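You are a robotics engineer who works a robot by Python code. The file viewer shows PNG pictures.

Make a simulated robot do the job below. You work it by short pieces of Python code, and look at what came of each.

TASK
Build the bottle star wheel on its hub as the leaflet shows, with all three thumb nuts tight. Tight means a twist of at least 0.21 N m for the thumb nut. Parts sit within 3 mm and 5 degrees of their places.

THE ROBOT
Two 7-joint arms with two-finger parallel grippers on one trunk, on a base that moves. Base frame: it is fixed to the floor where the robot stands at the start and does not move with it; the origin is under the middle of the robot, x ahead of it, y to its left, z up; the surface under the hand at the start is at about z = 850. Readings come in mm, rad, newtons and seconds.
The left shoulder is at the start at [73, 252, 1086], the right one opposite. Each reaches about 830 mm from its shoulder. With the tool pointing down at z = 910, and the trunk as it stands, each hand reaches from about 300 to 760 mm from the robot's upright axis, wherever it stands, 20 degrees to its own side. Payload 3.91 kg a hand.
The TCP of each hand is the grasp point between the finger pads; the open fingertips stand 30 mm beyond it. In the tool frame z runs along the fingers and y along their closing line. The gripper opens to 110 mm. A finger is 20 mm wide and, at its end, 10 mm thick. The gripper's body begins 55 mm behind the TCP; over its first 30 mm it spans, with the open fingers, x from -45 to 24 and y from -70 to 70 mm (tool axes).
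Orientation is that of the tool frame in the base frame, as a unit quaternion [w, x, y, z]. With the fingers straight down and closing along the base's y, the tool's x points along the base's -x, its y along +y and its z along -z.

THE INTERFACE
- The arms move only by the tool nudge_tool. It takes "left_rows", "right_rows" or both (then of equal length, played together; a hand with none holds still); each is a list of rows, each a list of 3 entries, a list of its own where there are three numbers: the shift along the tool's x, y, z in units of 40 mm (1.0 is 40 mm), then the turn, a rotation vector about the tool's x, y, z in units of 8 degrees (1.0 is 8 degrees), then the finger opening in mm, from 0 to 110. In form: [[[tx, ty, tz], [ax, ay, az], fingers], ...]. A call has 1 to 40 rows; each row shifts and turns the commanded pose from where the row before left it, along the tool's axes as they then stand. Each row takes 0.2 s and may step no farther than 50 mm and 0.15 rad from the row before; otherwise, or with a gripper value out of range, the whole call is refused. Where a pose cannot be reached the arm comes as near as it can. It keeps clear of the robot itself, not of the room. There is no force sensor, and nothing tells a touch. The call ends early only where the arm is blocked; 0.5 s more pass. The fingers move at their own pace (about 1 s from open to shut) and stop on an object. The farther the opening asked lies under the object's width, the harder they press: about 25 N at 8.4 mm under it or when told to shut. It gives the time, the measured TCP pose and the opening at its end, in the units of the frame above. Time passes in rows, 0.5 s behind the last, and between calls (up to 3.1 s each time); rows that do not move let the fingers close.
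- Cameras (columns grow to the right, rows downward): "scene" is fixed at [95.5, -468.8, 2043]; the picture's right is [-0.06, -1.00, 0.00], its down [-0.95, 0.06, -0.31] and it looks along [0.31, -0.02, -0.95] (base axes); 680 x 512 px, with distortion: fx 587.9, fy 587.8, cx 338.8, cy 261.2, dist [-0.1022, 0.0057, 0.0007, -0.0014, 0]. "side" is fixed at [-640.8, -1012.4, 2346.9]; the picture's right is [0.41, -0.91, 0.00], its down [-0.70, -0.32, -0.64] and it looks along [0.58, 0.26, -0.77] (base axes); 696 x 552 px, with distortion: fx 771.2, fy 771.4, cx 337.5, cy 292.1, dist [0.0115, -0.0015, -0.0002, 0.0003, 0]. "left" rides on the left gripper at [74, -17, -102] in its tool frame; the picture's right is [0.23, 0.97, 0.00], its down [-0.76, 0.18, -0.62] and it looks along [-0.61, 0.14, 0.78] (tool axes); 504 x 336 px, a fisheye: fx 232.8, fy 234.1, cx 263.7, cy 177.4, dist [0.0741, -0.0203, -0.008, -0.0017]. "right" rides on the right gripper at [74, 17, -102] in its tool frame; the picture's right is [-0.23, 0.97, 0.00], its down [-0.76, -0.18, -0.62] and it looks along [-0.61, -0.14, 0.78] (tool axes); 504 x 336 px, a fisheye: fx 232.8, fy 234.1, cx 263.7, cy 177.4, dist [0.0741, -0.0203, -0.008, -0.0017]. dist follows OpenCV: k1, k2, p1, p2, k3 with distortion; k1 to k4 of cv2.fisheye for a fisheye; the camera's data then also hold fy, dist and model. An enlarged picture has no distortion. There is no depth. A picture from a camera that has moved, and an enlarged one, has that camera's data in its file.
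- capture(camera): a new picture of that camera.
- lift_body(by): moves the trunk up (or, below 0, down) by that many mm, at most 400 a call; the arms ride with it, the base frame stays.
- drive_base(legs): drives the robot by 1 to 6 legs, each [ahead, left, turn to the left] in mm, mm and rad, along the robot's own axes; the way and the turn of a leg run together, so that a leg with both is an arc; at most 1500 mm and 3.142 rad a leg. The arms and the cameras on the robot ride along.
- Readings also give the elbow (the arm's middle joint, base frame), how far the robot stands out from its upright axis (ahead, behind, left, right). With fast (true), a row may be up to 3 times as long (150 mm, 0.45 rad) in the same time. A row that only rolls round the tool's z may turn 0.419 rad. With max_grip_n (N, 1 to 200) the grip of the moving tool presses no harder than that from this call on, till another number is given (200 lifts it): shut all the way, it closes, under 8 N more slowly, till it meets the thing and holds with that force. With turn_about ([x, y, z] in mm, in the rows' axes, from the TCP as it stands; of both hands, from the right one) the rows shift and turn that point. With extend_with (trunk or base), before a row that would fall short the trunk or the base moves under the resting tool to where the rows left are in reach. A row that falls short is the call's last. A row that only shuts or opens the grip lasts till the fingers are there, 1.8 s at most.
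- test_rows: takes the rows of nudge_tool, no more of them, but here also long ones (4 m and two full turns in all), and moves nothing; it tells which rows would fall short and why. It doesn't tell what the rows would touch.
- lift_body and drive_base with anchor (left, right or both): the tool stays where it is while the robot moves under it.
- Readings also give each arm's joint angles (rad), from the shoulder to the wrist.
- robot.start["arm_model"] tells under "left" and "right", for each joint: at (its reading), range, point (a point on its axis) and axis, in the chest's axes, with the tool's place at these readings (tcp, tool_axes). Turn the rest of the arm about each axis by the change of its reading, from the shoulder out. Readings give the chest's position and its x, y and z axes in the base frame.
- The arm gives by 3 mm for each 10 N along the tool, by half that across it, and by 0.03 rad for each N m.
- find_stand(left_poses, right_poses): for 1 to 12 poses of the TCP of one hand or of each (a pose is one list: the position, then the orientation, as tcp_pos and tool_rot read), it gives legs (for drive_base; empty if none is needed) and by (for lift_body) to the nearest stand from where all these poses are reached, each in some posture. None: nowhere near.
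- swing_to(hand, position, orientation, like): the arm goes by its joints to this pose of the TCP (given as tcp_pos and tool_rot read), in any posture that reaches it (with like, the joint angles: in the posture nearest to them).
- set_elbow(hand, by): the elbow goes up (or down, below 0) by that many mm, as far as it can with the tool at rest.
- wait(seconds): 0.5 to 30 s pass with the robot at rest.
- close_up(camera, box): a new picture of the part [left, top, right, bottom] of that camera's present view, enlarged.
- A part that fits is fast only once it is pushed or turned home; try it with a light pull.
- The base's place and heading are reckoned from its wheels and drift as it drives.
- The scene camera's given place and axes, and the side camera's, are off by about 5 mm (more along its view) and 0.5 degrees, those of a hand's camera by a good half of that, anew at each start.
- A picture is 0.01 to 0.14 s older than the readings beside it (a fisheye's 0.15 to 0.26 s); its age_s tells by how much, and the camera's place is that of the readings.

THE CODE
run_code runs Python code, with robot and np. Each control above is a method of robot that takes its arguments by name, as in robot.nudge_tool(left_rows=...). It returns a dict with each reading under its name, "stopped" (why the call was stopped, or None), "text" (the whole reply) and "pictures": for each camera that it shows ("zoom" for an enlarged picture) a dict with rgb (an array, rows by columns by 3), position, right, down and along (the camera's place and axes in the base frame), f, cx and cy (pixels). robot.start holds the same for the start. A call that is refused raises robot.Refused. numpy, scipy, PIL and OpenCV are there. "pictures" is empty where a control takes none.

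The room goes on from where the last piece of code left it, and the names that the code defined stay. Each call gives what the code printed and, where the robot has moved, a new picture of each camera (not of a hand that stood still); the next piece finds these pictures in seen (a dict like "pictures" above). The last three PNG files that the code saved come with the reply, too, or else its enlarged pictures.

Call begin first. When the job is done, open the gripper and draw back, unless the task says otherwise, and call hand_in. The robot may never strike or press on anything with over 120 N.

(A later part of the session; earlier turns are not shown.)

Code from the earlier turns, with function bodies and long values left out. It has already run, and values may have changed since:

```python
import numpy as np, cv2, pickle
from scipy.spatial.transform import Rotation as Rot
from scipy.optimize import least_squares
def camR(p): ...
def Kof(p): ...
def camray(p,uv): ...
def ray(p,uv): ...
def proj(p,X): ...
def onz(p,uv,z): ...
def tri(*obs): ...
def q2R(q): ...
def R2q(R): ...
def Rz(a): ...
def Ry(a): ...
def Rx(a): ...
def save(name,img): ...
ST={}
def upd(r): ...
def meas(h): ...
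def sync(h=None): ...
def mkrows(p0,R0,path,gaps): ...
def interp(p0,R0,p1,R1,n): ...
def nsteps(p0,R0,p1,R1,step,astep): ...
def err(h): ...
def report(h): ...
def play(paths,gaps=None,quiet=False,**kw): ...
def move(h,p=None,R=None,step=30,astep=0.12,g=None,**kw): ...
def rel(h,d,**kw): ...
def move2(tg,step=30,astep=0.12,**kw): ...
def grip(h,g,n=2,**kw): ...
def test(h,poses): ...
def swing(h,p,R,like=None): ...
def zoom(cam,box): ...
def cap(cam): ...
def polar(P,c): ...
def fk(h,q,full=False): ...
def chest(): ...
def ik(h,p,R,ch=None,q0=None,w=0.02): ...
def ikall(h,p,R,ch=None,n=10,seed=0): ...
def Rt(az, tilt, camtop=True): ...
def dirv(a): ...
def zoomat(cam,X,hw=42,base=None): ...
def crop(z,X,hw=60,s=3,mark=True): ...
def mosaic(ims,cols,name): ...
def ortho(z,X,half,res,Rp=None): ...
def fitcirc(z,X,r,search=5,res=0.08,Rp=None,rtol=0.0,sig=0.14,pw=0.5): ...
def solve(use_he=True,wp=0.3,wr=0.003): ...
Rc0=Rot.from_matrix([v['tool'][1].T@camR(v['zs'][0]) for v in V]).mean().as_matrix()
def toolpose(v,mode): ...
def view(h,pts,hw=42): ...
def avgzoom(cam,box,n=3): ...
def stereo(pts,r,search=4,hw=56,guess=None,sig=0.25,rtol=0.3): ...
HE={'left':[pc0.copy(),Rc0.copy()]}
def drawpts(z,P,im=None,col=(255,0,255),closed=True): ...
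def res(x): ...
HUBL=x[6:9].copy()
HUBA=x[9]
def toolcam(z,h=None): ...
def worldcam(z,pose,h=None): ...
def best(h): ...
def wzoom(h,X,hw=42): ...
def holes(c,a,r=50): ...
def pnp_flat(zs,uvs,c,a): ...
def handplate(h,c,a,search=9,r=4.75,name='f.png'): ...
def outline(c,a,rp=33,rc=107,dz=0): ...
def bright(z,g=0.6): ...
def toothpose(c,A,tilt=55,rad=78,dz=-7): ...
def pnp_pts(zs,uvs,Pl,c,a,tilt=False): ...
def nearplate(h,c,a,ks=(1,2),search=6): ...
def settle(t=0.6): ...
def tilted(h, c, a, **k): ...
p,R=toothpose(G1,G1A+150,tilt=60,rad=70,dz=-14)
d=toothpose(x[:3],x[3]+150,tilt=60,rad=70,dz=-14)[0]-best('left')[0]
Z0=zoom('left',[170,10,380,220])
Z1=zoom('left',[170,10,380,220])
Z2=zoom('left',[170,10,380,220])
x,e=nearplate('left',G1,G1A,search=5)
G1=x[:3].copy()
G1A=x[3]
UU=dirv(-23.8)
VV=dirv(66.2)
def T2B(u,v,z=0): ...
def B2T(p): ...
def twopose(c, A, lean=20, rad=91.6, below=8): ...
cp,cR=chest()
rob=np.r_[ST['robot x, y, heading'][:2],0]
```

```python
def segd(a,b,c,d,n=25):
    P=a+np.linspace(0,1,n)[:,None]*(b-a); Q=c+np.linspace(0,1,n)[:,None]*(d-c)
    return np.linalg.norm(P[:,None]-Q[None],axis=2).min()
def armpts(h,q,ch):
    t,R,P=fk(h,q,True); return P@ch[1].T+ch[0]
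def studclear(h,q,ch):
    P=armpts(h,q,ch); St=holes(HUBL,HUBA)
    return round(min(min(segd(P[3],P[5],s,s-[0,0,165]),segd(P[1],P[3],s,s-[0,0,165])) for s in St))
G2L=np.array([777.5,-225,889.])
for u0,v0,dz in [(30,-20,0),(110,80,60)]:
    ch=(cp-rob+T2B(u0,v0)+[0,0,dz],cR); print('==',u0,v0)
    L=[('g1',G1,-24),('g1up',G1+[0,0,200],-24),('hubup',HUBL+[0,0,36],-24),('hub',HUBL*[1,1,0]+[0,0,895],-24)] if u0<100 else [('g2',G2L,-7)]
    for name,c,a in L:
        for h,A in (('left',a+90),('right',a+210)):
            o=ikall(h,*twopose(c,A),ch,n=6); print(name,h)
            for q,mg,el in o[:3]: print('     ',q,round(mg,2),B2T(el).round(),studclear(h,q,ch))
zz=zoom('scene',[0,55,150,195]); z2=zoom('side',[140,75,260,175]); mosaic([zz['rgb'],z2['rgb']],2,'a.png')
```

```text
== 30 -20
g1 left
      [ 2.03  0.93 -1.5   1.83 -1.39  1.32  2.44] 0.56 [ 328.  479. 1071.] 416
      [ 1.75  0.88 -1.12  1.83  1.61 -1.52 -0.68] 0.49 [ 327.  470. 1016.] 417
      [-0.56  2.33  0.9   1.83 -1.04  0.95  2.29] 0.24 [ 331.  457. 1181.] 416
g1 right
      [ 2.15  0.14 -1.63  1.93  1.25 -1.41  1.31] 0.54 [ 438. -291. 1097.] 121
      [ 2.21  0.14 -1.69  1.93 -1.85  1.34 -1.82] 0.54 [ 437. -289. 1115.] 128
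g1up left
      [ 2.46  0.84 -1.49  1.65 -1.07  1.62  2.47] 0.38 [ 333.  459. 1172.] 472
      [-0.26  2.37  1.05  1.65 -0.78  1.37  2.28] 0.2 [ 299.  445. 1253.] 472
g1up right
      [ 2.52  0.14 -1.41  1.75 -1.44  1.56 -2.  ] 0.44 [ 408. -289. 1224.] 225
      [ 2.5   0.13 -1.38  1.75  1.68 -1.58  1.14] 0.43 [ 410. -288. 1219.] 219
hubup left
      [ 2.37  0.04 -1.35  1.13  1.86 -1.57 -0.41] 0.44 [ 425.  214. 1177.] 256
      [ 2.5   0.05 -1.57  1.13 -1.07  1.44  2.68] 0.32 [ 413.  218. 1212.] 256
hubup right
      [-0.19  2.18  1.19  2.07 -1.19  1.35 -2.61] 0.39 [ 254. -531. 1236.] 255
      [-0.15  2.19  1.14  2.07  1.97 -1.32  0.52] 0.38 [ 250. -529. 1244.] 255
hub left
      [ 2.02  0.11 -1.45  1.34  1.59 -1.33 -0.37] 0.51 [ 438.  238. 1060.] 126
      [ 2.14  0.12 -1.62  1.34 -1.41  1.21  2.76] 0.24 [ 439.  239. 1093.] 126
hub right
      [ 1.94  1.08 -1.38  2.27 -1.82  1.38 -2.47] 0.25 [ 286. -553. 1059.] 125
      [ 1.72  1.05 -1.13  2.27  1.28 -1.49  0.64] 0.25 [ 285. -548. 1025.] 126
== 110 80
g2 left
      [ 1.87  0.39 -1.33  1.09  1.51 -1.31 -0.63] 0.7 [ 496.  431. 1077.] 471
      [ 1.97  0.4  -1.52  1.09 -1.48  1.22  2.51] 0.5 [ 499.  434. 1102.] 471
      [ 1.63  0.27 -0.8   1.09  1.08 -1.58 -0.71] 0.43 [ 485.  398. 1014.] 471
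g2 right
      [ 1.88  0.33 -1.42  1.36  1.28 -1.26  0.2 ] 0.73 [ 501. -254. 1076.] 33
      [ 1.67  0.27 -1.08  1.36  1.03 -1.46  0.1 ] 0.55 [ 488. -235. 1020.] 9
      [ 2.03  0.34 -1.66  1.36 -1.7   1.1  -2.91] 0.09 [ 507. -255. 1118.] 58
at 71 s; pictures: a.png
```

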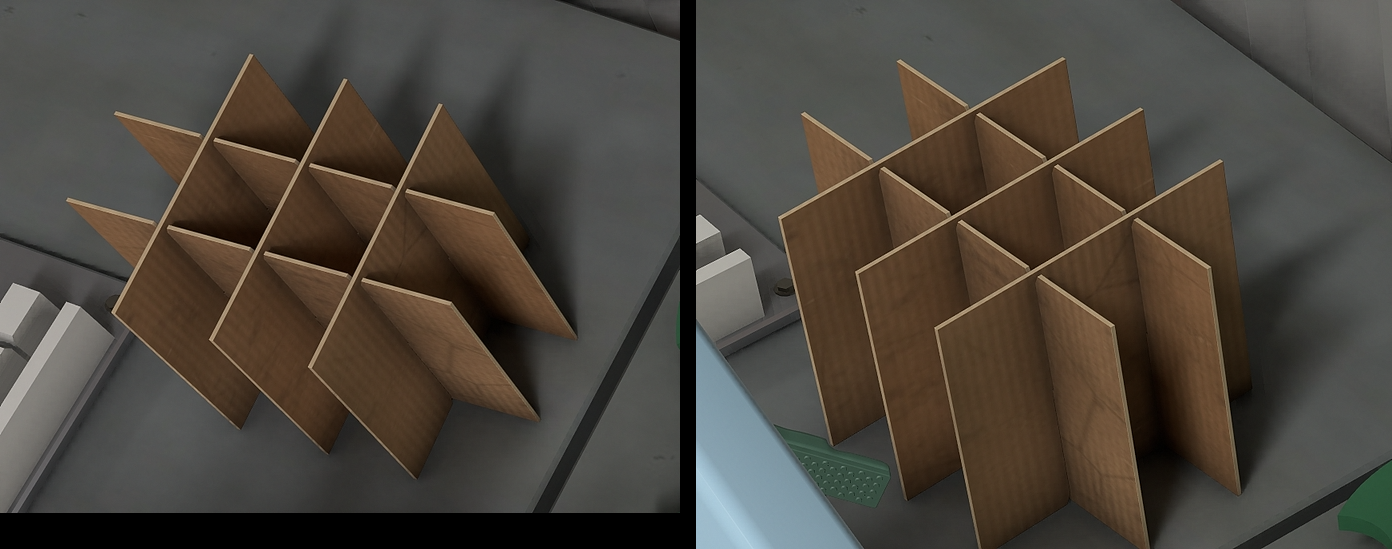

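```python
for a,b in [((441,104),(1222-696,161)),((310,367),(937-696,328)),((452,303),(1113-696,326)),((494,212),(1210-696,267)),((114,313),(780-696,217))]:
    X,e=tri((zz,a),(z2,b)); print(B2T(X),e)
rel('left',[0,0,60],quiet=True)
move('right',[200,-700,1200],quiet=True)
r=upd(robot.drive_base(legs=[[38,173,0]])); sync(); print(r['text'])
print(B2T(np.r_[ST['robot x, y, heading'][:2],0]))
```

```text
[ 801.67  344.18 1004.25] [0.84 0.84]
[ 614.91  328.97 1006.87] [1.1 1.1]
[ 680.9   272.57 1006.17] [0.63 0.63]
[ 744.98  278.82 1004.79] [0.68 0.68]
[ 605.11  451.52 1009.22] [0.73 0.73]
time: 75.3
left_tcp_pos: [572.5, 109.4, 1150.4]
left_tool_rot: [0.225, 0.773, -0.391, 0.446]
left_finger_gap: 72.4
left_joint angles: [1.963, 1.634, -0.853, 2.234, -1.361, 0.972, 0.187]
left_elbow: [330.4, 476.3, 1105.2]
right_tcp_pos: [302.6, -556.9, 1197.5]
right_tool_rot: [0.001, 0.887, 0.0, 0.462]
right_finger_gap: 109.9
right_joint angles: [0.874, 2.135, 0.035, 2.051, -0.915, 0.696, 0.003]
right_elbow: [-157.6, -531.2, 1264.7]
trunk travel left (down, up): [-349.0, 165.0]
robot x, y, heading: [21.7, -28.4, -0.419]
stands out: [526.0, 307.0, 654.0, 613.0]
chest position: [70.4, -51.9, 1095.1]
chest axes: [[0.785, -0.3491, -0.5118], [0.4067, 0.9136, 0.0006], [0.4673, -0.2086, 0.8591]]
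[ 31.32 -17.23   0.  ]
at 75 s; pictures: scene, right, left, side
```

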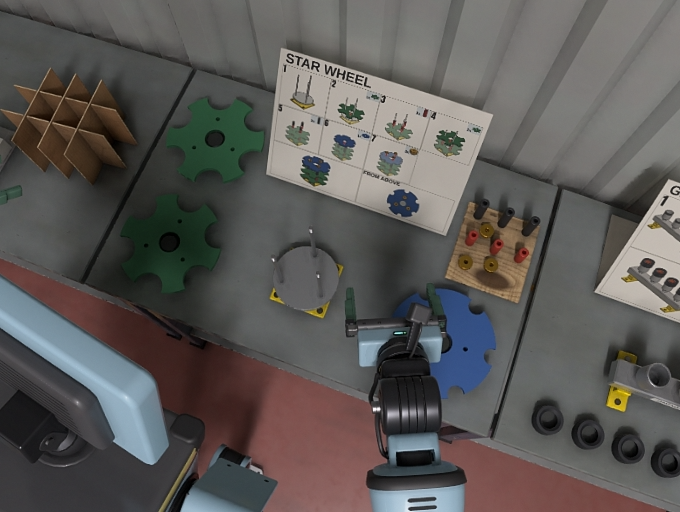

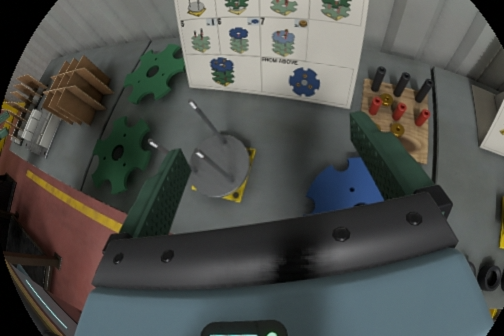

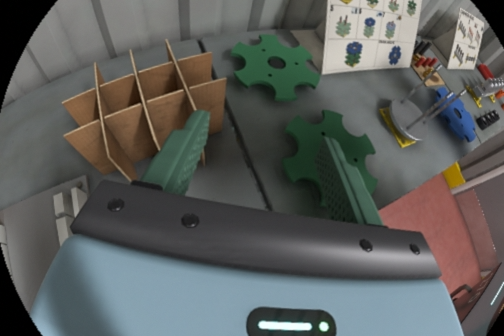

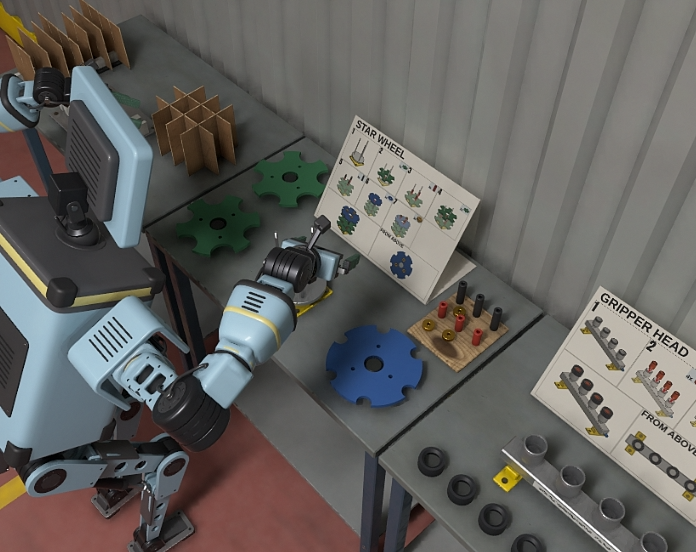

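```python
bR=cap('right'); p,R=meas('right')
RcR=np.array([[-0.23,0.97,0],[-0.76,-0.18,-0.62],[-0.61,-0.14,0.78]]).T
HE['right']=[np.array([74,17,-102.]),np.diag([1,-1,1.])@Rc0@np.diag([-1,1,1.])]
print(HE['right'][1].T, (R.T@camR(bR)).T, R.T@(bR['position']-p))
STUD=holes(HUBL,HUBA); H0=HUBL*[1,1,0]
VR=[]
for p,R in [(H0+100*dirv(215)+[0,0,1130],Rt(35,50)),(H0+60*dirv(180)+[0,0,1125],Rt(0,40)),(H0+90*dirv(240)+[0,0,1125],Rt(60,45)),(H0+100*dirv(200)+[0,0,1190],Rt(20,52)),(H0+40*dirv(200)+[0,0,1130],Rt(20,28))]:
    move('right',p,R); settle(); VR.append(view('right',STUD))
ims=[]
for v in VR:
    v['f']=[fitcirc(z,X,3.0,search=7,rtol=0.2) for z,X in zip(v['zs'],STUD)]
    print([f['C'][:2]-X[:2] for f,X in zip(v['f'],STUD)]); ims+=[f['vis'] for f in v['f']]
mosaic(ims,9,'f.png')
grip('right',60); settle()
ims=[]; FZR=[]; b=cap('right')
for s in (-1,1):
    uv=proj(toolcam(b),[0,s*30,15]); z=zoom('right',[uv[0]-42,uv[1]-42,uv[0]+42,uv[1]+42]); t=toolcam(z); FZR.append(t)
    im=bright(z)
    im=drawpts(t,[[10,s*30,-20],[10,s*30,30],[-10,s*30,30],[-10,s*30,-20]],im); ims.append(im)
mosaic(ims,2,'a.png')
```

```text
[[-0.23  0.97  0.  ]
 [-0.76 -0.18 -0.62]
 [-0.61 -0.14  0.78]] [[-0.23  0.97  0.  ]
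 [-0.76 -0.18 -0.62]
 [-0.61 -0.14  0.78]] [  75.98   16.56 -104.87]
right p [ 360.5 -472.  1133.4] err [0.36 0.05 3.4 ] aerr [-0.    0.1   0.21] gap 109.9 J [ 0.25  2.05  0.53  1.96 -0.59  0.81 -0.64] stop None
right p [ 382.  -413.4 1126.8] err [-0.06  1.29  1.8 ] aerr [-0.11  0.12 -0.04] gap 109.9 J [ 0.42  2.57  0.4   2.15 -0.94  0.53  0.47] stop None
right p [ 398.5 -490.5 1127.6] err [1.44 2.13 2.6 ] aerr [ 0.11 -0.11  0.44] gap 109.9 J [-0.23  2.18  0.94  1.53 -0.46  1.26 -1.11] stop None
right p [ 349.3 -448.2 1192.7] err [1.21 0.69 2.7 ] aerr [-0.06 -0.31 -0.06] gap 109.9 J [ 0.36  2.03  0.68  2.08 -0.93  0.81 -0.02] stop None
right p [ 406.3 -430.3 1130.3] err [ 1.83 -1.93  0.3 ] aerr [ 0.11  0.06 -0.03] gap 109.9 J [ 0.1   2.42  0.71  1.85 -0.8   0.96 -0.07] stop None
[array([ 0.02, -2.46]), array([-0.56, -1.31]), array([-1.31, -2.42])]
[array([-3.25, -3.48]), array([-3.78, -2.32]), array([-4.54, -3.42])]
[array([-1.26, -3.96]), array([-1.42, -2.85]), array([-2.24, -3.62])]
[array([-1.47, -2.28]), array([-1.63, -1.37]), array([-2.27, -1.87])]
[array([-2.2, -3.3]), array([-2.35, -2.32]), array([-3.06, -2.96])]
right p [ 406.6 -430.2 1130.3] err [ 2.13 -1.83  0.3 ] aerr [ 0.11  0.06 -0.03] gap 59.7 J [ 0.1   2.42  0.71  1.85 -0.8   0.96 -0.07] stop None
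at 89 s; pictures: scene, right, side, f.png, a.png
```

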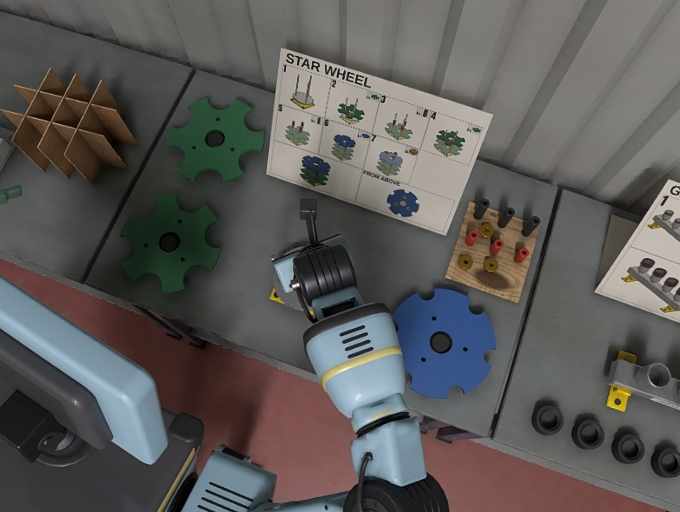

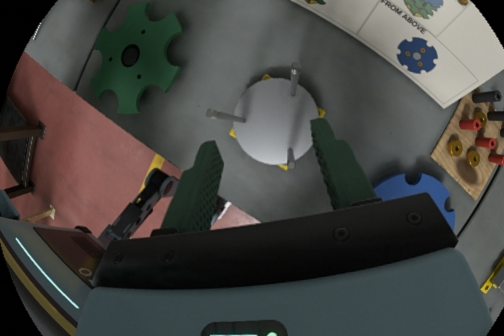

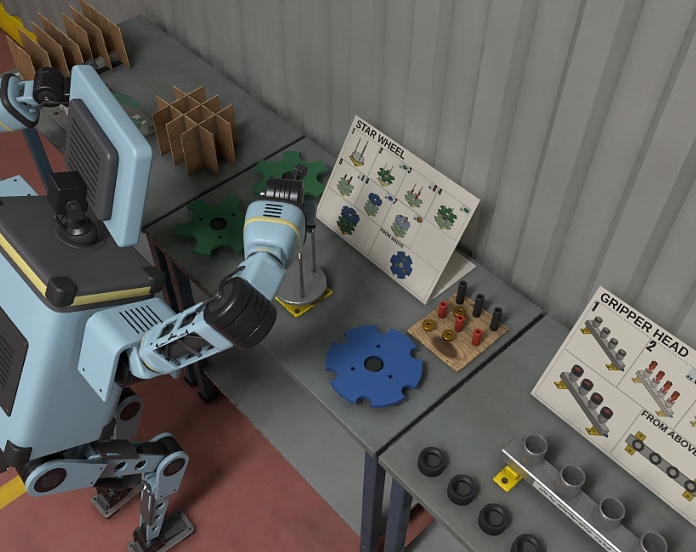

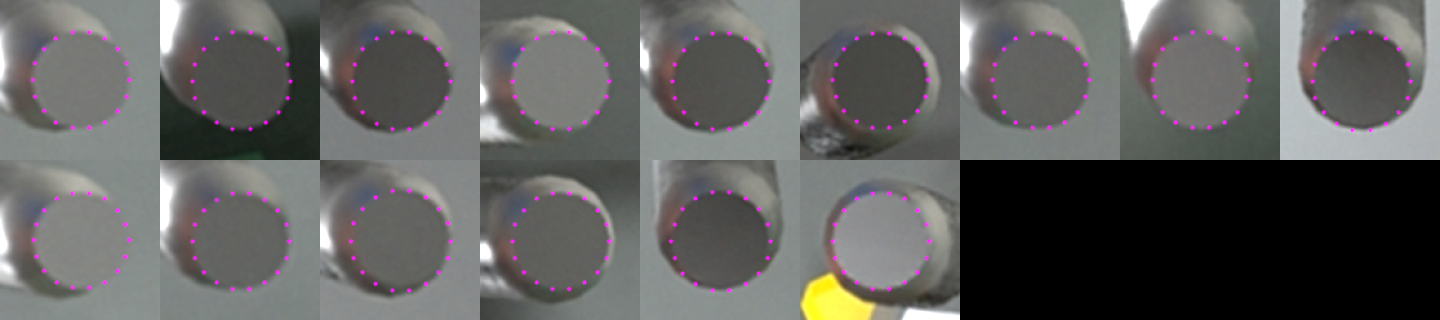

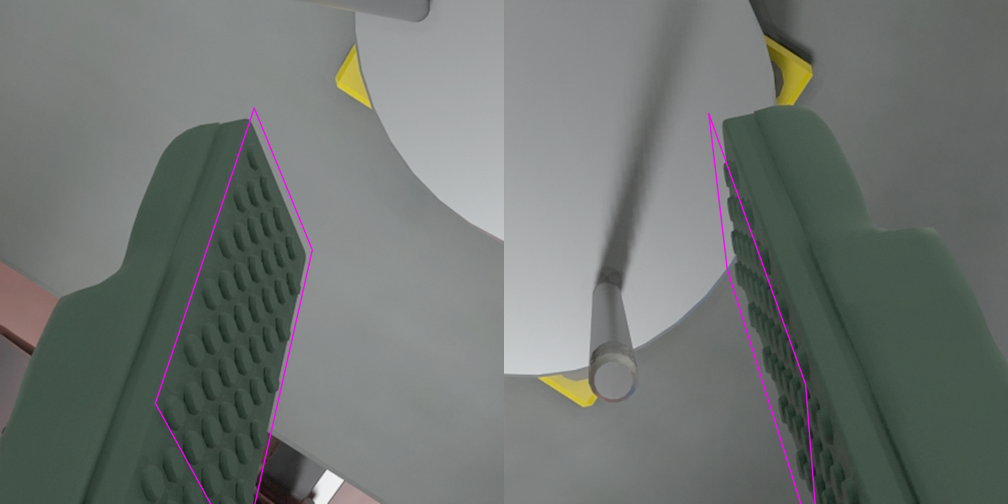

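```python
fobs=[(FZR[0],(250,117),(10,-1,30)),(FZR[0],(307,255),(-10,-1,30)),(FZR[1],(722-504,118),(10,1,30))]
fobs=[(camray(t,uv)[0],X) for t,uv,X in fobs]
pcR,RcR=HE['right']
obsR=[(k,i,camray(z,f['uv'])[0]) for k,v in enumerate(VR) for i,(z,f) in enumerate(zip(v['zs'],v['f']))]
TP=[((v['tool'][0]+v['cmd'][0])/2,Rot.from_matrix([v['tool'][1],v['cmd'][1]]).mean().as_matrix()) for v in VR]
def res(x):
    dp,dr=x[:3],x[3:6]; X=holes(x[6:9],x[9]); out=[]; Rc=RcR@Rot.from_rotvec(dr).as_matrix()
    for k,i,d in obsR:
        p,R=TP[k]; o=p+R@(pcR+dp+x[11+3*k:14+3*k])
        w=(R@Rc).T@(X[i]-o); out+=list((w-d*(w@d))/0.3)
    for d,P in fobs:
        w=Rc.T@(np.array([P[0],P[1]*(30+x[10]),P[2]])-pcR-dp); out+=list((w-d*(w@d))/0.4)
    out+=list(dp/3)+list(dr/0.005)+[x[10]/1.0]+list(x[11:]/0.7)
    return np.array(out)
s=least_squares(res,np.r_[np.zeros(6),HUBL,-24,0,np.zeros(15)]); x=s.x
print(x[:3],np.degrees(x[3:6]),x[6:11],np.sqrt(np.mean(s.fun**2))); print(x[11:].reshape(-1,3))
HE['right']=[pcR+x[:3],RcR@Rot.from_rotvec(x[3:6]).as_matrix()]
HUBL=x[6:9].copy(); HUBA=x[9]
rel('right',[-30,0,90],quiet=True)
pL,RL=twopose(G1,G1A+90); pR,RR=twopose(G1,G1A+210)
swing('left',pL+[0,0,260]+20*dirv(66),RL,like=[2.4,0.8,-1.3,1.65,1.9,-1.6,-0.65])
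swing('right',pR+[0,0,260]+20*dirv(186),RR,like=[2.5,0.13,-1.38,1.75,1.68,-1.58,1.14])
print(B2T(np.array(ST['left_elbow'])),B2T(np.array(ST['right_elbow'])))
```

```text
[-0.19 -0.41  1.67] [ 0.06 -0.01 -0.05] [ 440.31 -416.79 1052.12  -23.77    0.66] 0.3199233011178103
[[-0.09  0.6  -0.05]
 [-0.39 -0.23  0.12]
 [ 0.61 -0.45  0.01]
 [ 0.2  -0.52  0.16]
 [-0.24  0.83 -0.01]]
left p [ 583.8  -24.1 1157.7] err [ 0.92  0.34 -0.63] aerr [ 0.07 -0.18  0.17] gap 72.4 J [ 2.48  0.8  -1.35  1.51  2.07 -1.8  -0.68] stop None
Traceback (most recent call last):
  File "code33", line 22, in <module>
    swing('right',pR+[0,0,260]+20*dirv(186),RR,like=[2.5,0.13,-1.38,1.75,1.68,-1.58,1.14])
    ~~~~~^^^^^^^^^^^^^^^^^^^^^^^^^^^^^^^^^^^^^^^^^^^^^^^^^^^^^^^^^^^^^^^^^^^^^^^^^^^^^^^^^
Refused: it found no way there; nothing moved
at 96 s; pictures: scene, right, left, side
```

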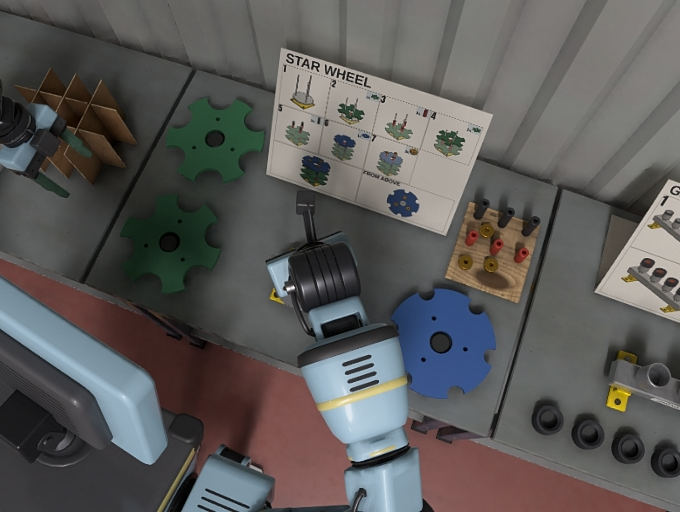

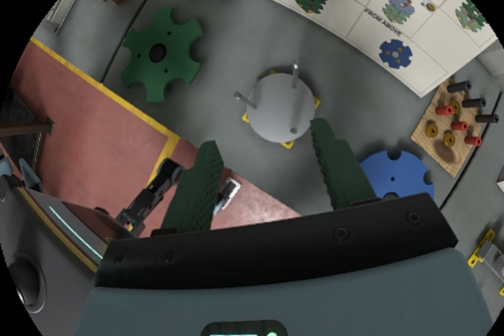

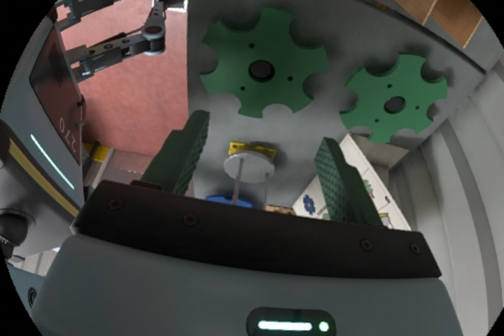

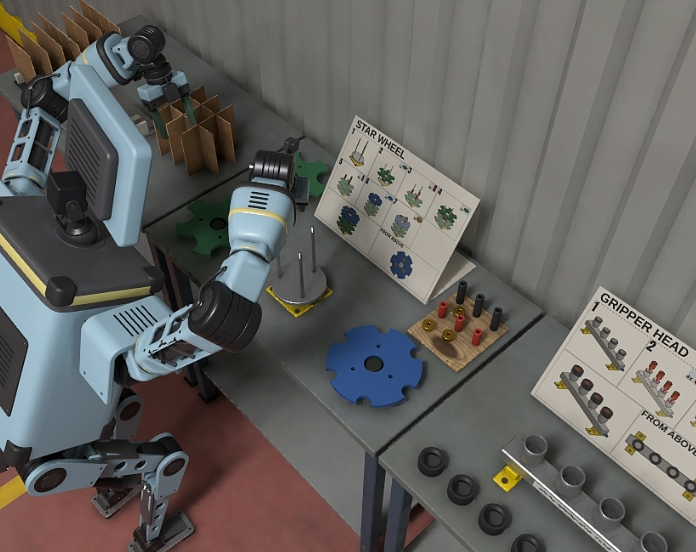

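```python
report('right')
print(ikall('right',T2B(480,-230,1190),RR,n=10))
for like in ([-0.15,2.19,1.14,2.07,1.97,-1.32,0.52],[2.5,0.5,-1.38,1.75,1.68,-1.58,1.14]):
    try:
        swing('right',T2B(490,-230,1180),RR,like=like); break
    except robot.Refused as e: print(e)
print(B2T(np.array(ST['right_elbow'])))
test('right',[(pR+[0,0,230],RR),(pR,RR)])
```

```text
right p [ 375.6 -431.2 1224.3] err [ 1.13 -2.83  4.3 ] aerr [0.09 0.03 0.09] gap 59.7 J [ 0.22  2.41  0.79  1.71 -0.69  1.21 -0.1 ] stop None
[(array([-0.07,  2.3 ,  1.25,  1.88,  2.13, -1.48,  0.48]), np.float64(0.2689199402435034), array([  24.29, -557.33, 1281.41])), (array([ 2.58,  0.84, -1.25,  1.88,  1.9 , -1.8 ,  0.63]), np.float64(0.2081872705625354), array([  84.24, -583.99, 1206.27])), (array([ 2.57,  0.84, -1.24,  1.88, -1.24,  1.81, -2.51]), np.float64(0.2007366193224711), array([  85.73, -584.13, 1204.66]))]
right p [ 355.4 -409.6 1179.7] err [-0.11 -1.42 -0.3 ] aerr [ 0.24  0.07 -0.05] gap 59.7 J [-0.03  2.32  1.16  1.87  2.15 -1.43  0.45] stop None
[ 245.81 -497.84 1285.7 ]
right hand would fall short: row 1, 2 (row 1: joint 2 at its end (1 is at the shoulder); short by 160.0 mm and 0.0 rad; another posture of the arm reaches the last pose; with extend_with the robot looks for a place from which the rows are in reach)
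at 101 s; pictures: scene, right, side
```

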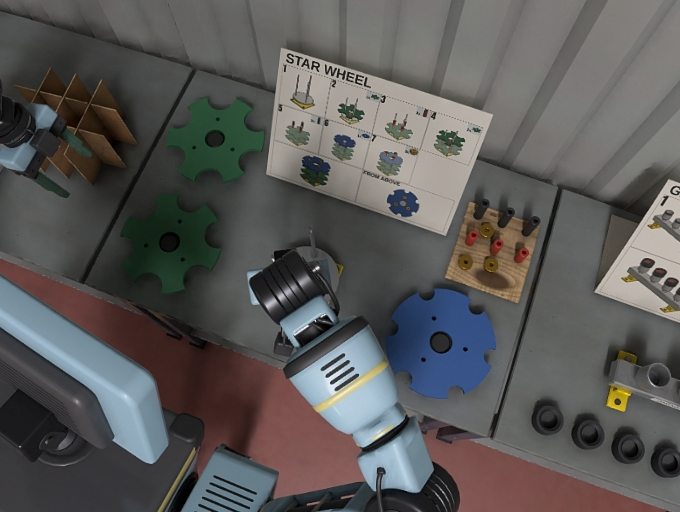

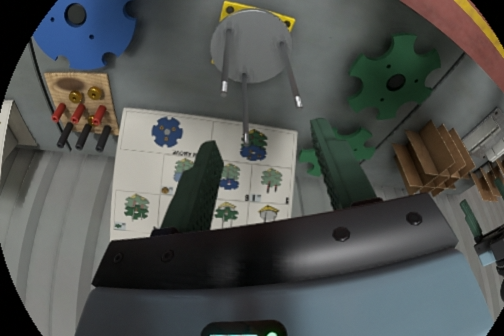

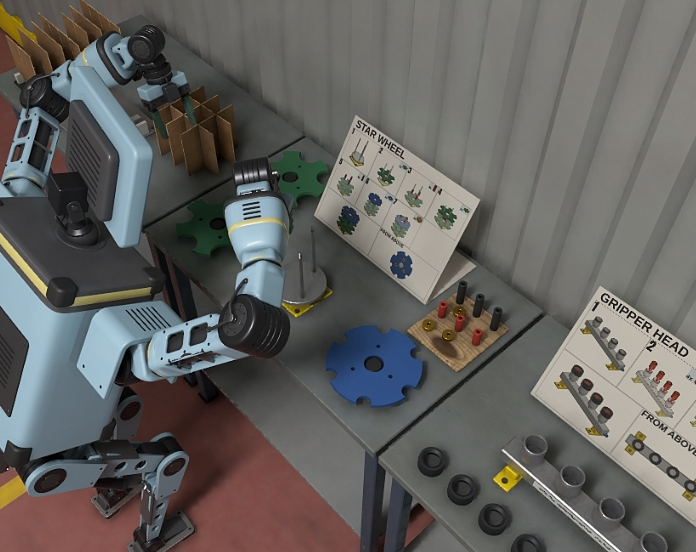

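```python
move('right',T2B(470,-400,1170),RR)
o=ikall('right',T2B(470,-400,1170),RR,n=10); print(o)
try:
    swing('right',T2B(470,-380,1170),RR,like=[2.4,1.1,-1.25,1.88,1.9,-1.7,0.4])
except robot.Refused as e: print(e)
print(B2T(np.array(ST['right_elbow'])))
test('right',[(T2B(460,-200,1150),RR),(pR+[0,0,230],RR),(pR,RR)])
```

```text
right p [ 266.  -556.3 1169.6] err [-2.61 -0.65 -0.4 ] aerr [ 0.25 -0.06 -0.04] gap 59.7 J [ 0.06  1.92  1.09  1.83  2.03 -1.67  0.11] stop None
[(array([ 0.35,  2.02,  0.69,  1.83,  2.14, -1.52,  0.03]), np.float64(0.48253917678205593), array([ -85.18, -575.02, 1241.2 ])), (array([ 2.48,  1.22, -1.17,  1.83,  1.87, -1.91,  0.2 ]), np.float64(0.10184360058651598), array([ -24.25, -615.77, 1147.6 ])), (array([ 0.6 ,  2.34,  0.19,  1.83, -0.69,  1.25,  2.92]), np.float64(0.08179625938548041), array([ -98.89, -509.07, 1321.7 ])), (array([ 2.45,  1.22, -1.13,  1.83, -1.28,  1.92, -2.93]), np.float64(0.06771094063733596), array([ -21.56, -616.35, 1144.77]))]
it found no way there; nothing moved
[ 176.22 -573.02 1198.3 ]
right hand would fall short: row 2, 3 (row 2: joint 2 at its end (1 is at the shoulder); short by 147.0 mm and 0.0 rad; another posture of the arm reaches the last pose; with extend_with the robot looks for a place from which the rows are in reach)
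at 103 s; pictures: scene, right, side
```

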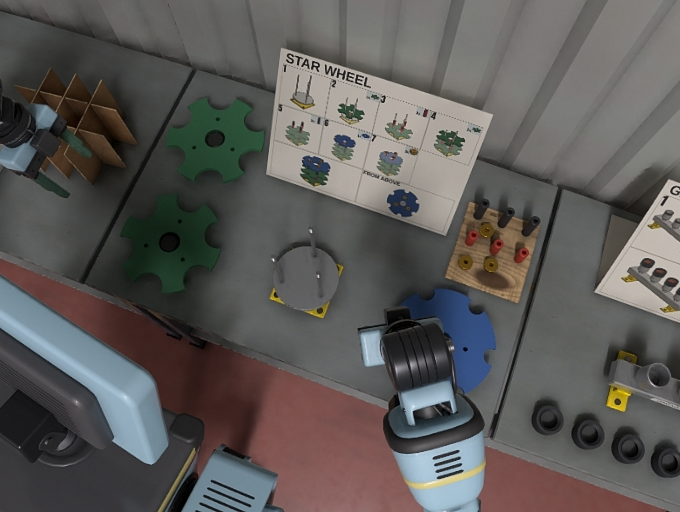

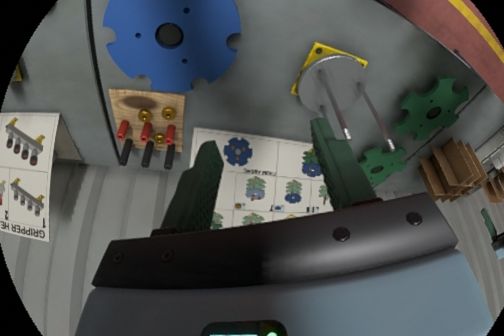

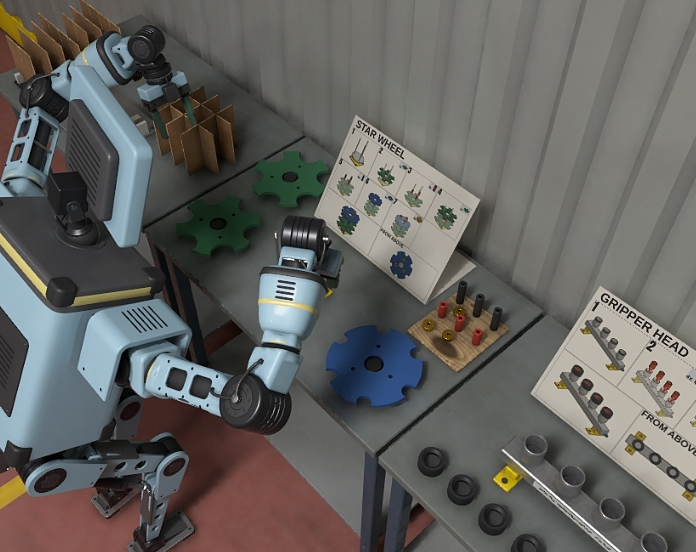

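```python
move('right',T2B(380,-520,1060),RR)
print(B2T(np.array(ST['right_elbow'])))
r=upd(robot.set_elbow(hand='right',by=-100)); report('right'); print(B2T(np.array(ST['right_elbow'])))
test('right',[(T2B(470,-400,1080),RR),(T2B(460,-300,1130),RR),(pR+[0,0,230],RR),(pR,RR)])
```

```text
right p [ 137.6 -630.  1057.7] err [-0.24 -0.87 -2.3 ] aerr [ 0.14 -0.18 -0.06] gap 59.7 J [ 0.15  1.34  1.09  2.03  1.75 -1.93 -0.15] stop None
[  91.21 -598.82 1034.4 ]
right p [ 138.1 -629.8 1057.9] err [ 0.26 -0.67 -2.1 ] aerr [ 0.12 -0.18  0.05] gap 59.7 J [ 0.38  1.3   0.91  2.03  1.72 -2.   -0.14] stop None
[ 110.31 -594.55 1022.  ]
right hand would fall short: row 3, 4 (row 3: joint 2 at its end (1 is at the shoulder); short by 144.0 mm and 0.0 rad; another posture of the arm reaches the last pose; with extend_with the robot looks for a place from which the rows are in reach)
at 106 s; pictures: scene, right, side
```

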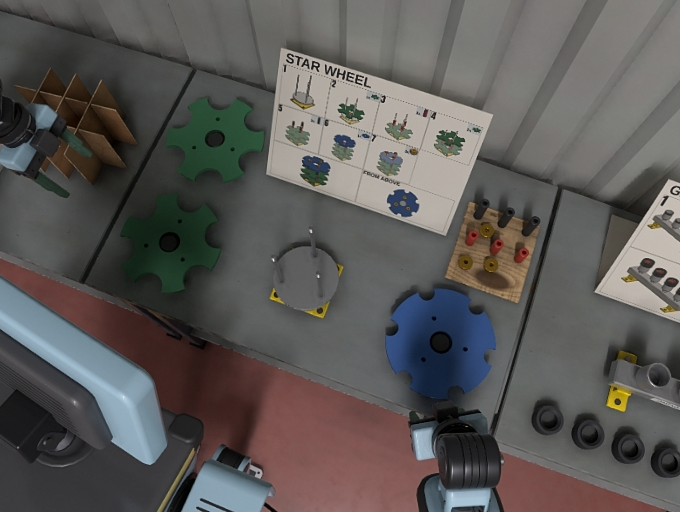

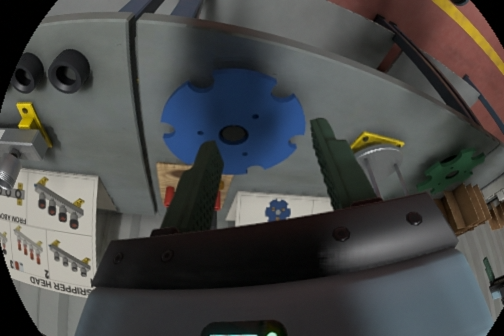

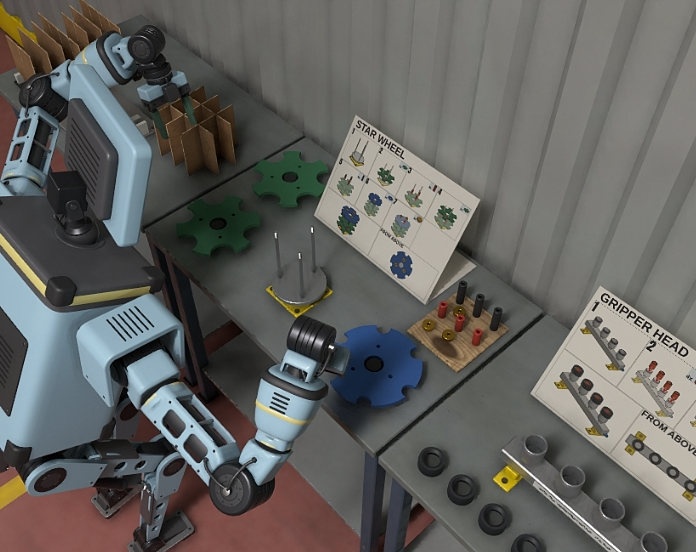

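```python
def el(h): return B2T(np.array(ST[h+'_elbow'])).round()
move('right',T2B(480,-500,1010),RR); print(el('right'))
move('right',T2B(580,-450,1010),RR); print(el('right'))
test('right',[(T2B(560,-420,1140),RR),(T2B(460,-300,1140),RR),(pR+[0,0,230],RR),(pR,RR)])
```

```text
right p [ 238.2 -651.1 1009.1] err [ 0.79  0.08 -0.9 ] aerr [ 0.24  0.07 -0.05] gap 59.7 J [ 0.17  1.61  0.67  1.87  1.76 -1.5  -0.18] stop None
[ 137. -603. 1102.]
right p [ 347.7 -646.3 1010. ] err [-1.38 -0.51  0.  ] aerr [ 0.23 -0.06  0.07] gap 59.7 J [-0.11  2.05  0.64  1.63  2.02 -1.15 -0.2 ] stop None
[ 227. -556. 1204.]
right hand would fall short: row 3, 4 (row 3: joint 2 at its end (1 is at the shoulder); short by 145.0 mm and 0.0 rad; another posture of the arm reaches the last pose; with extend_with the robot looks for a place from which the rows are in reach)
at 109 s; pictures: scene, right, side
```

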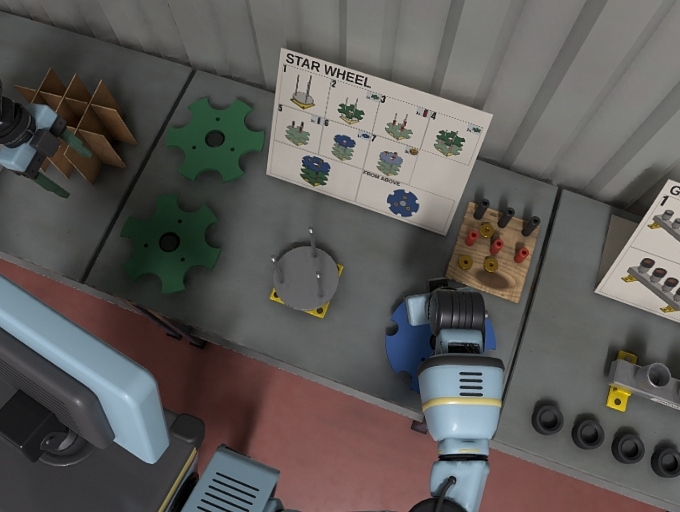

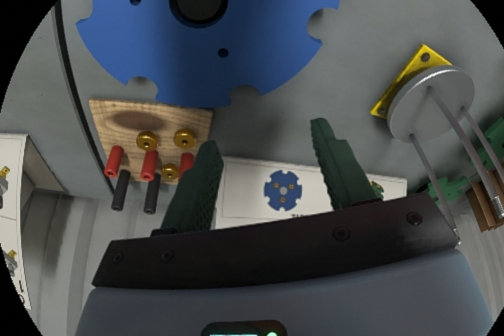

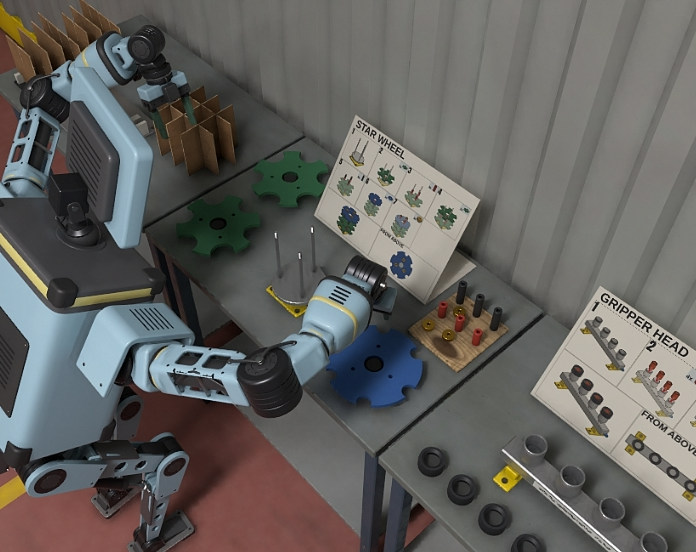

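```python
def wfk(h,q):
    cp,cR=chest(); a,b=fk(h,q); return cR@a+cp,cR@b
def jpath(h,q1,q0=None):
    q0=np.array(ST[h+'_joint angles']) if q0 is None else np.array(q0)
    return np.array([B2T(wfk(h,q0+(np.array(q1)-q0)*t)[0]) for t in np.linspace(0,1,5)]).round()
def swingq(h,q):
    p,R=wfk(h,q); return swing(h,p,R,like=q)
move('right',T2B(400,-520,1060),RR); print(el('right'))
qa=[1.7,1.3,-0.45,1.95,1.8,-1.75,-0.1]; qb=[2.4,0.8,-1.3,1.9,1.8,-1.7,0.55]
print(jpath('right',qa)); print(jpath('right',qb,qa))
```

```text
right p [ 154.3 -635.7 1057.9] err [-1.84  1.5  -2.1 ] aerr [ 0.15 -0.29 -0.06] gap 59.7 J [ 0.42  1.33  0.81  2.    1.7  -1.95 -0.15] stop None
[ 113. -599. 1031.]
[[ 398. -520. 1059.]
 [ 423. -491. 1066.]
 [ 445. -461. 1080.]
 [ 463. -432. 1098.]
 [ 476. -406. 1119.]]
[[ 476. -406. 1119.]
 [ 495. -353. 1114.]
 [ 507. -298. 1114.]
 [ 511. -246. 1114.]
 [ 511. -204. 1114.]]
at 110 s; pictures: scene, right, side
```

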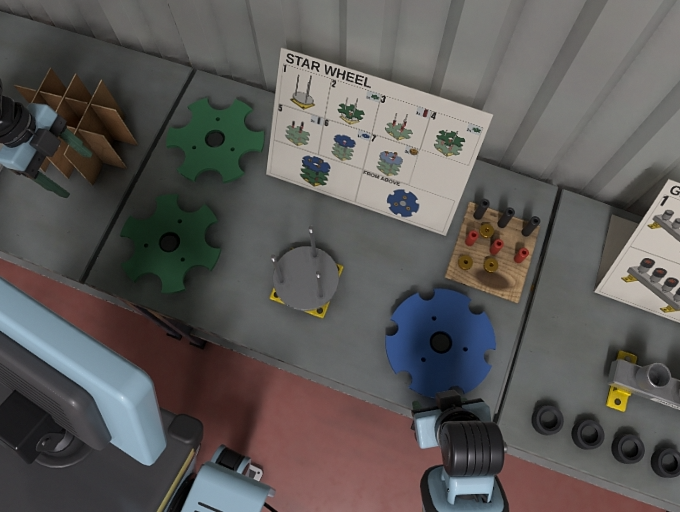

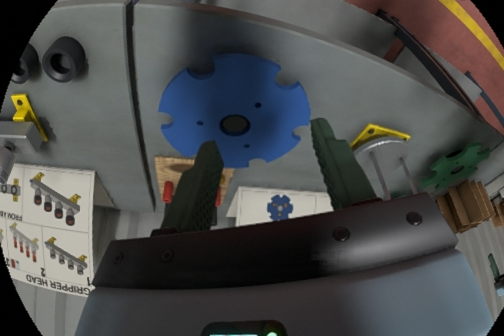

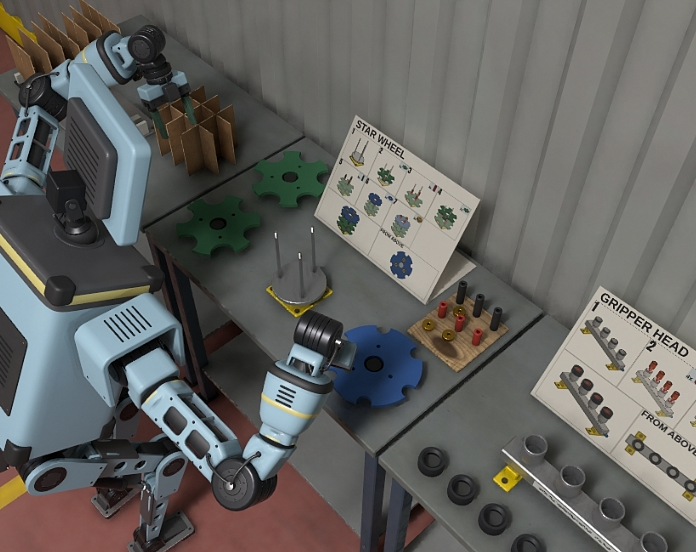

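```python
swingq('right',qa); print(el('right'))
qb=[2.45,0.85,-1.25,1.9,1.85,-1.75,0.55]; print(jpath('right',qb))
swingq('right',qb); print(el('right'))
test('right',[(T2B(470,-220,1140),RR),(pR+[0,0,230],RR),(pR,RR)])
```

```text
right p [ 271.4 -563.4 1118.6] err [ 0.31  0.42 -0.69] aerr [ 0.14  0.09 -0.08] gap 59.7 J [ 1.66  1.3  -0.43  1.96  1.79 -1.74 -0.1 ] stop None
[ 202. -588. 1078.]
[[ 476. -407. 1118.]
 [ 491. -359. 1122.]
 [ 499. -310. 1132.]
 [ 500. -264. 1143.]
 [ 497. -226. 1154.]]
right p [ 363.1 -406.6 1153.2] err [-0.1   0.81 -0.91] aerr [ 0.02  0.07 -0.1 ] gap 59.7 J [ 2.51  0.86 -1.33  1.9   1.88 -1.71  0.54] stop None
[ 317. -504. 1197.]
every row is in reach
at 116 s; pictures: scene, right, side
```

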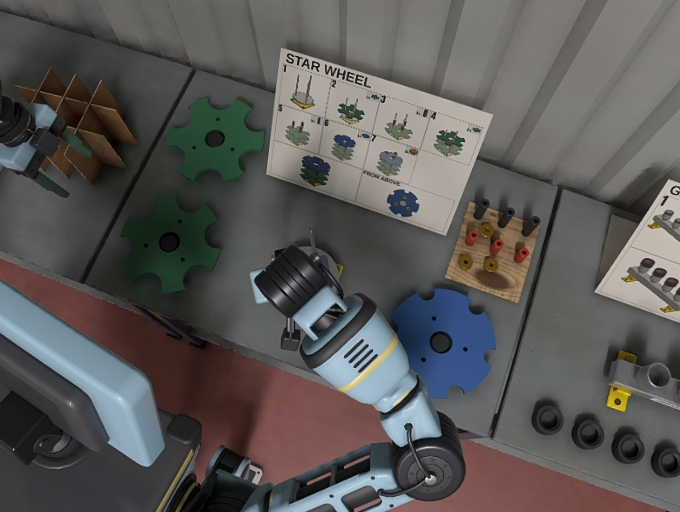

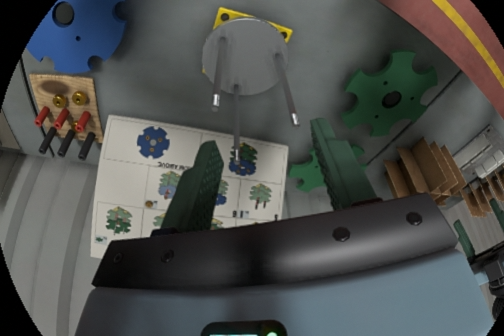

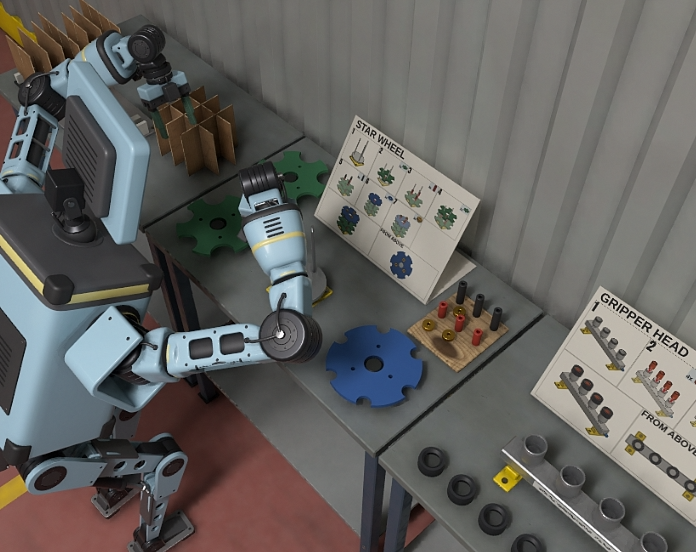

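```python
def clr(): print('stud clearance (axis)',{h:studclear(h,np.array(ST[h+'_joint angles']),chest()) for h in ('left','right')},el('left'),el('right'))
move('right',pR+[0,0,230],RR,g=64); clr()
move('left',pL+[0,0,200],RL,g=64)
move2({'left':(pL+[0,0,130],RL),'right':(pR+[0,0,130],RR)}); clr()
move2({'left':(pL+[0,0,60],RL),'right':(pR+[0,0,60],RR)},step=20); clr(); settle()
for h in ('left','right'): print(h,handplate(h,G1,G1A,search=8,name=h+'f.png'))
```

```text
right p [ 437.9 -141.1 1128.2] err [-0.42  0.39 -0.13] aerr [-0.26 -0.09  0.22] gap 63.8 J [ 2.6   0.14 -1.41  1.7   1.77 -1.56  1.09] stop None
stud clearance (axis) {'left': 524, 'right': 252} [ 339.  454. 1189.] [ 394. -289. 1246.]
left p [ 574.8  -41.4 1098.1] err [ 0.06  1.31 -0.23] aerr [-0.11  0.11  0.14] gap 64.1 J [ 2.42  0.83 -1.42  1.65  2.04 -1.65 -0.65] stop None
left p [ 574.2  -41.7 1028.2] err [-0.54  1.01 -0.13] aerr [-0.07  0.    0.06] gap 64.1 J [ 2.29  0.89 -1.45  1.76  1.95 -1.53 -0.65] stop None
right p [ 440.5 -141.3 1026.9] err [ 2.18  0.19 -1.43] aerr [-0.26 -0.09  0.22] gap 63.8 J [ 2.47  0.15 -1.55  1.85  1.61 -1.42  1.2 ] stop None
stud clearance (axis) {'left': 446, 'right': 202} [ 332.  475. 1128.] [ 412. -292. 1204.]
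left p [574.6 -40.4 959.5] err [-0.14  2.31  1.17] aerr [-0.07  0.    0.06] gap 64.1 J [ 2.18  0.92 -1.51  1.81  1.86 -1.4  -0.68] stop None
right p [ 439.  -140.9  957.9] err [ 0.68  0.59 -0.43] aerr [-0.26 -0.09  0.22] gap 63.8 J [ 2.36  0.15 -1.65  1.92  1.46 -1.34  1.28] stop None
stud clearance (axis) {'left': 428, 'right': 165} [ 329.  480. 1104.] [ 425. -292. 1166.]
left (array([ 534.81, -133.73,  886.56]), np.float64(-24.255876509905132), np.float64(0.03659866388511546))
right (array([ 534.49, -134.26,  888.36]), np.float64(-24.095410570283814), np.float64(0.3332535391302258))
at 124 s; pictures: scene, right, left, side, leftf.png, rightf.png
```

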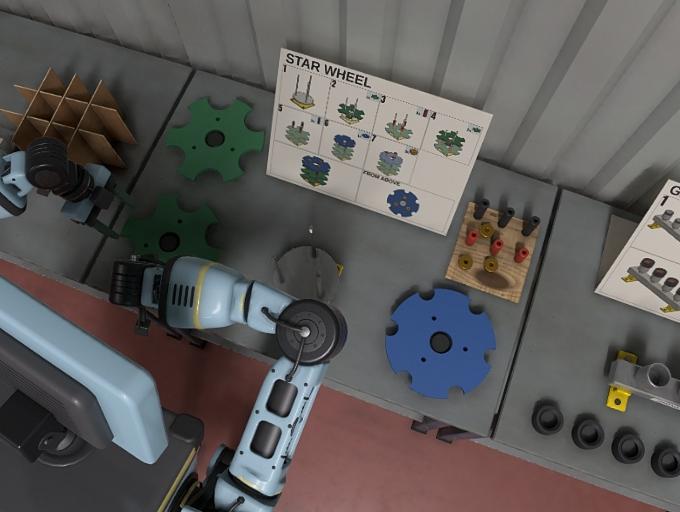

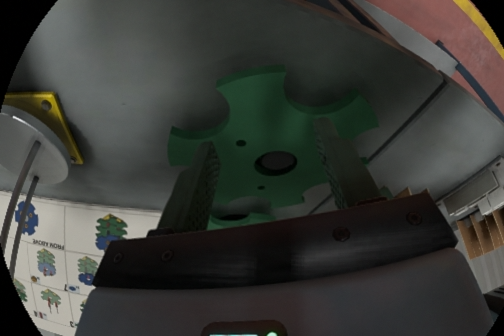

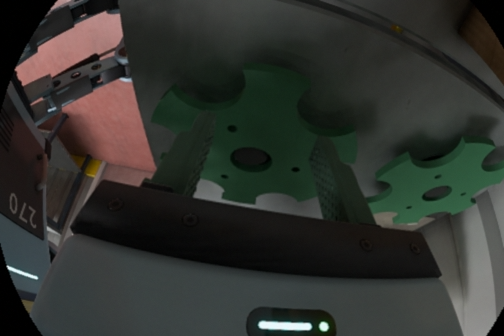

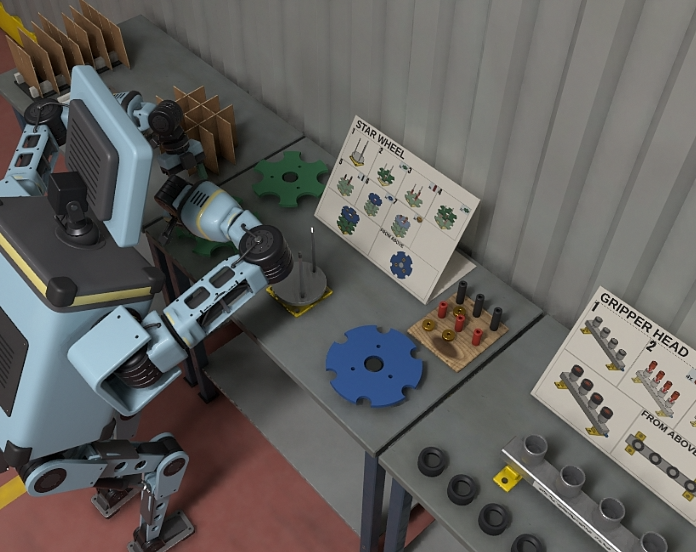

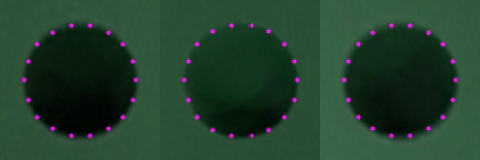

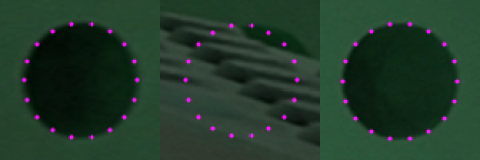

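```python
G1=np.array([534.7,-134,887.8]); G1A=-24.2
pL,RL=twopose(G1,G1A+90); pR,RR=twopose(G1,G1A+210)
move2({'left':(pL+[0,0,30],RL),'right':(pR+[0,0,30],RR)},step=15)
move2({'left':(pL,RL),'right':(pR,RR)},step=6); clr(); settle()
def plate_img(h,c,a,X,hw=90,**k):
    z=wzoom(h,X,hw); im=drawpts(z,outline(c,a,**k),bright(z,0.5)); return drawpts(z,outline(c,a,dz=-10,**k),im,(255,255,0))
mosaic([plate_img('left',G1,G1A,G1+80*dirv(66),rp=31.8,rc=105.8),plate_img('right',G1,G1A,G1+80*dirv(186),rp=31.8,rc=105.8)],2,'a.png')
```

```text
left p [574.7 -44.2 929.4] err [0.14 1.1  1.6 ] aerr [-0.11  0.11  0.25] gap 64.1 J [ 2.1   0.92 -1.53  1.81  1.8  -1.34 -0.69] stop None
right p [ 439.  -143.7  927.2] err [ 1.05  0.13 -0.6 ] aerr [-0.27  0.16  0.32] gap 63.8 J [ 2.29  0.15 -1.71  1.93  1.37 -1.3   1.31] stop None
left p [575.8 -44.4 897.8] err [ 1.24  0.9  -0.  ] aerr [-0.11  0.11  0.25] gap 64.1 J [ 2.07  0.92 -1.54  1.82  1.77 -1.3  -0.7 ] stop None
right p [ 439.6 -143.5  896.9] err [ 1.65  0.33 -0.9 ] aerr [-0.09  0.05  0.  ] gap 63.8 J [ 2.26  0.14 -1.74  1.94  1.31 -1.29  1.34] stop None
stud clearance (axis) {'left': 420, 'right': 137} [ 329.  480. 1078.] [ 431. -284. 1128.]
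at 127 s; pictures: scene, right, left, side, a.png
```

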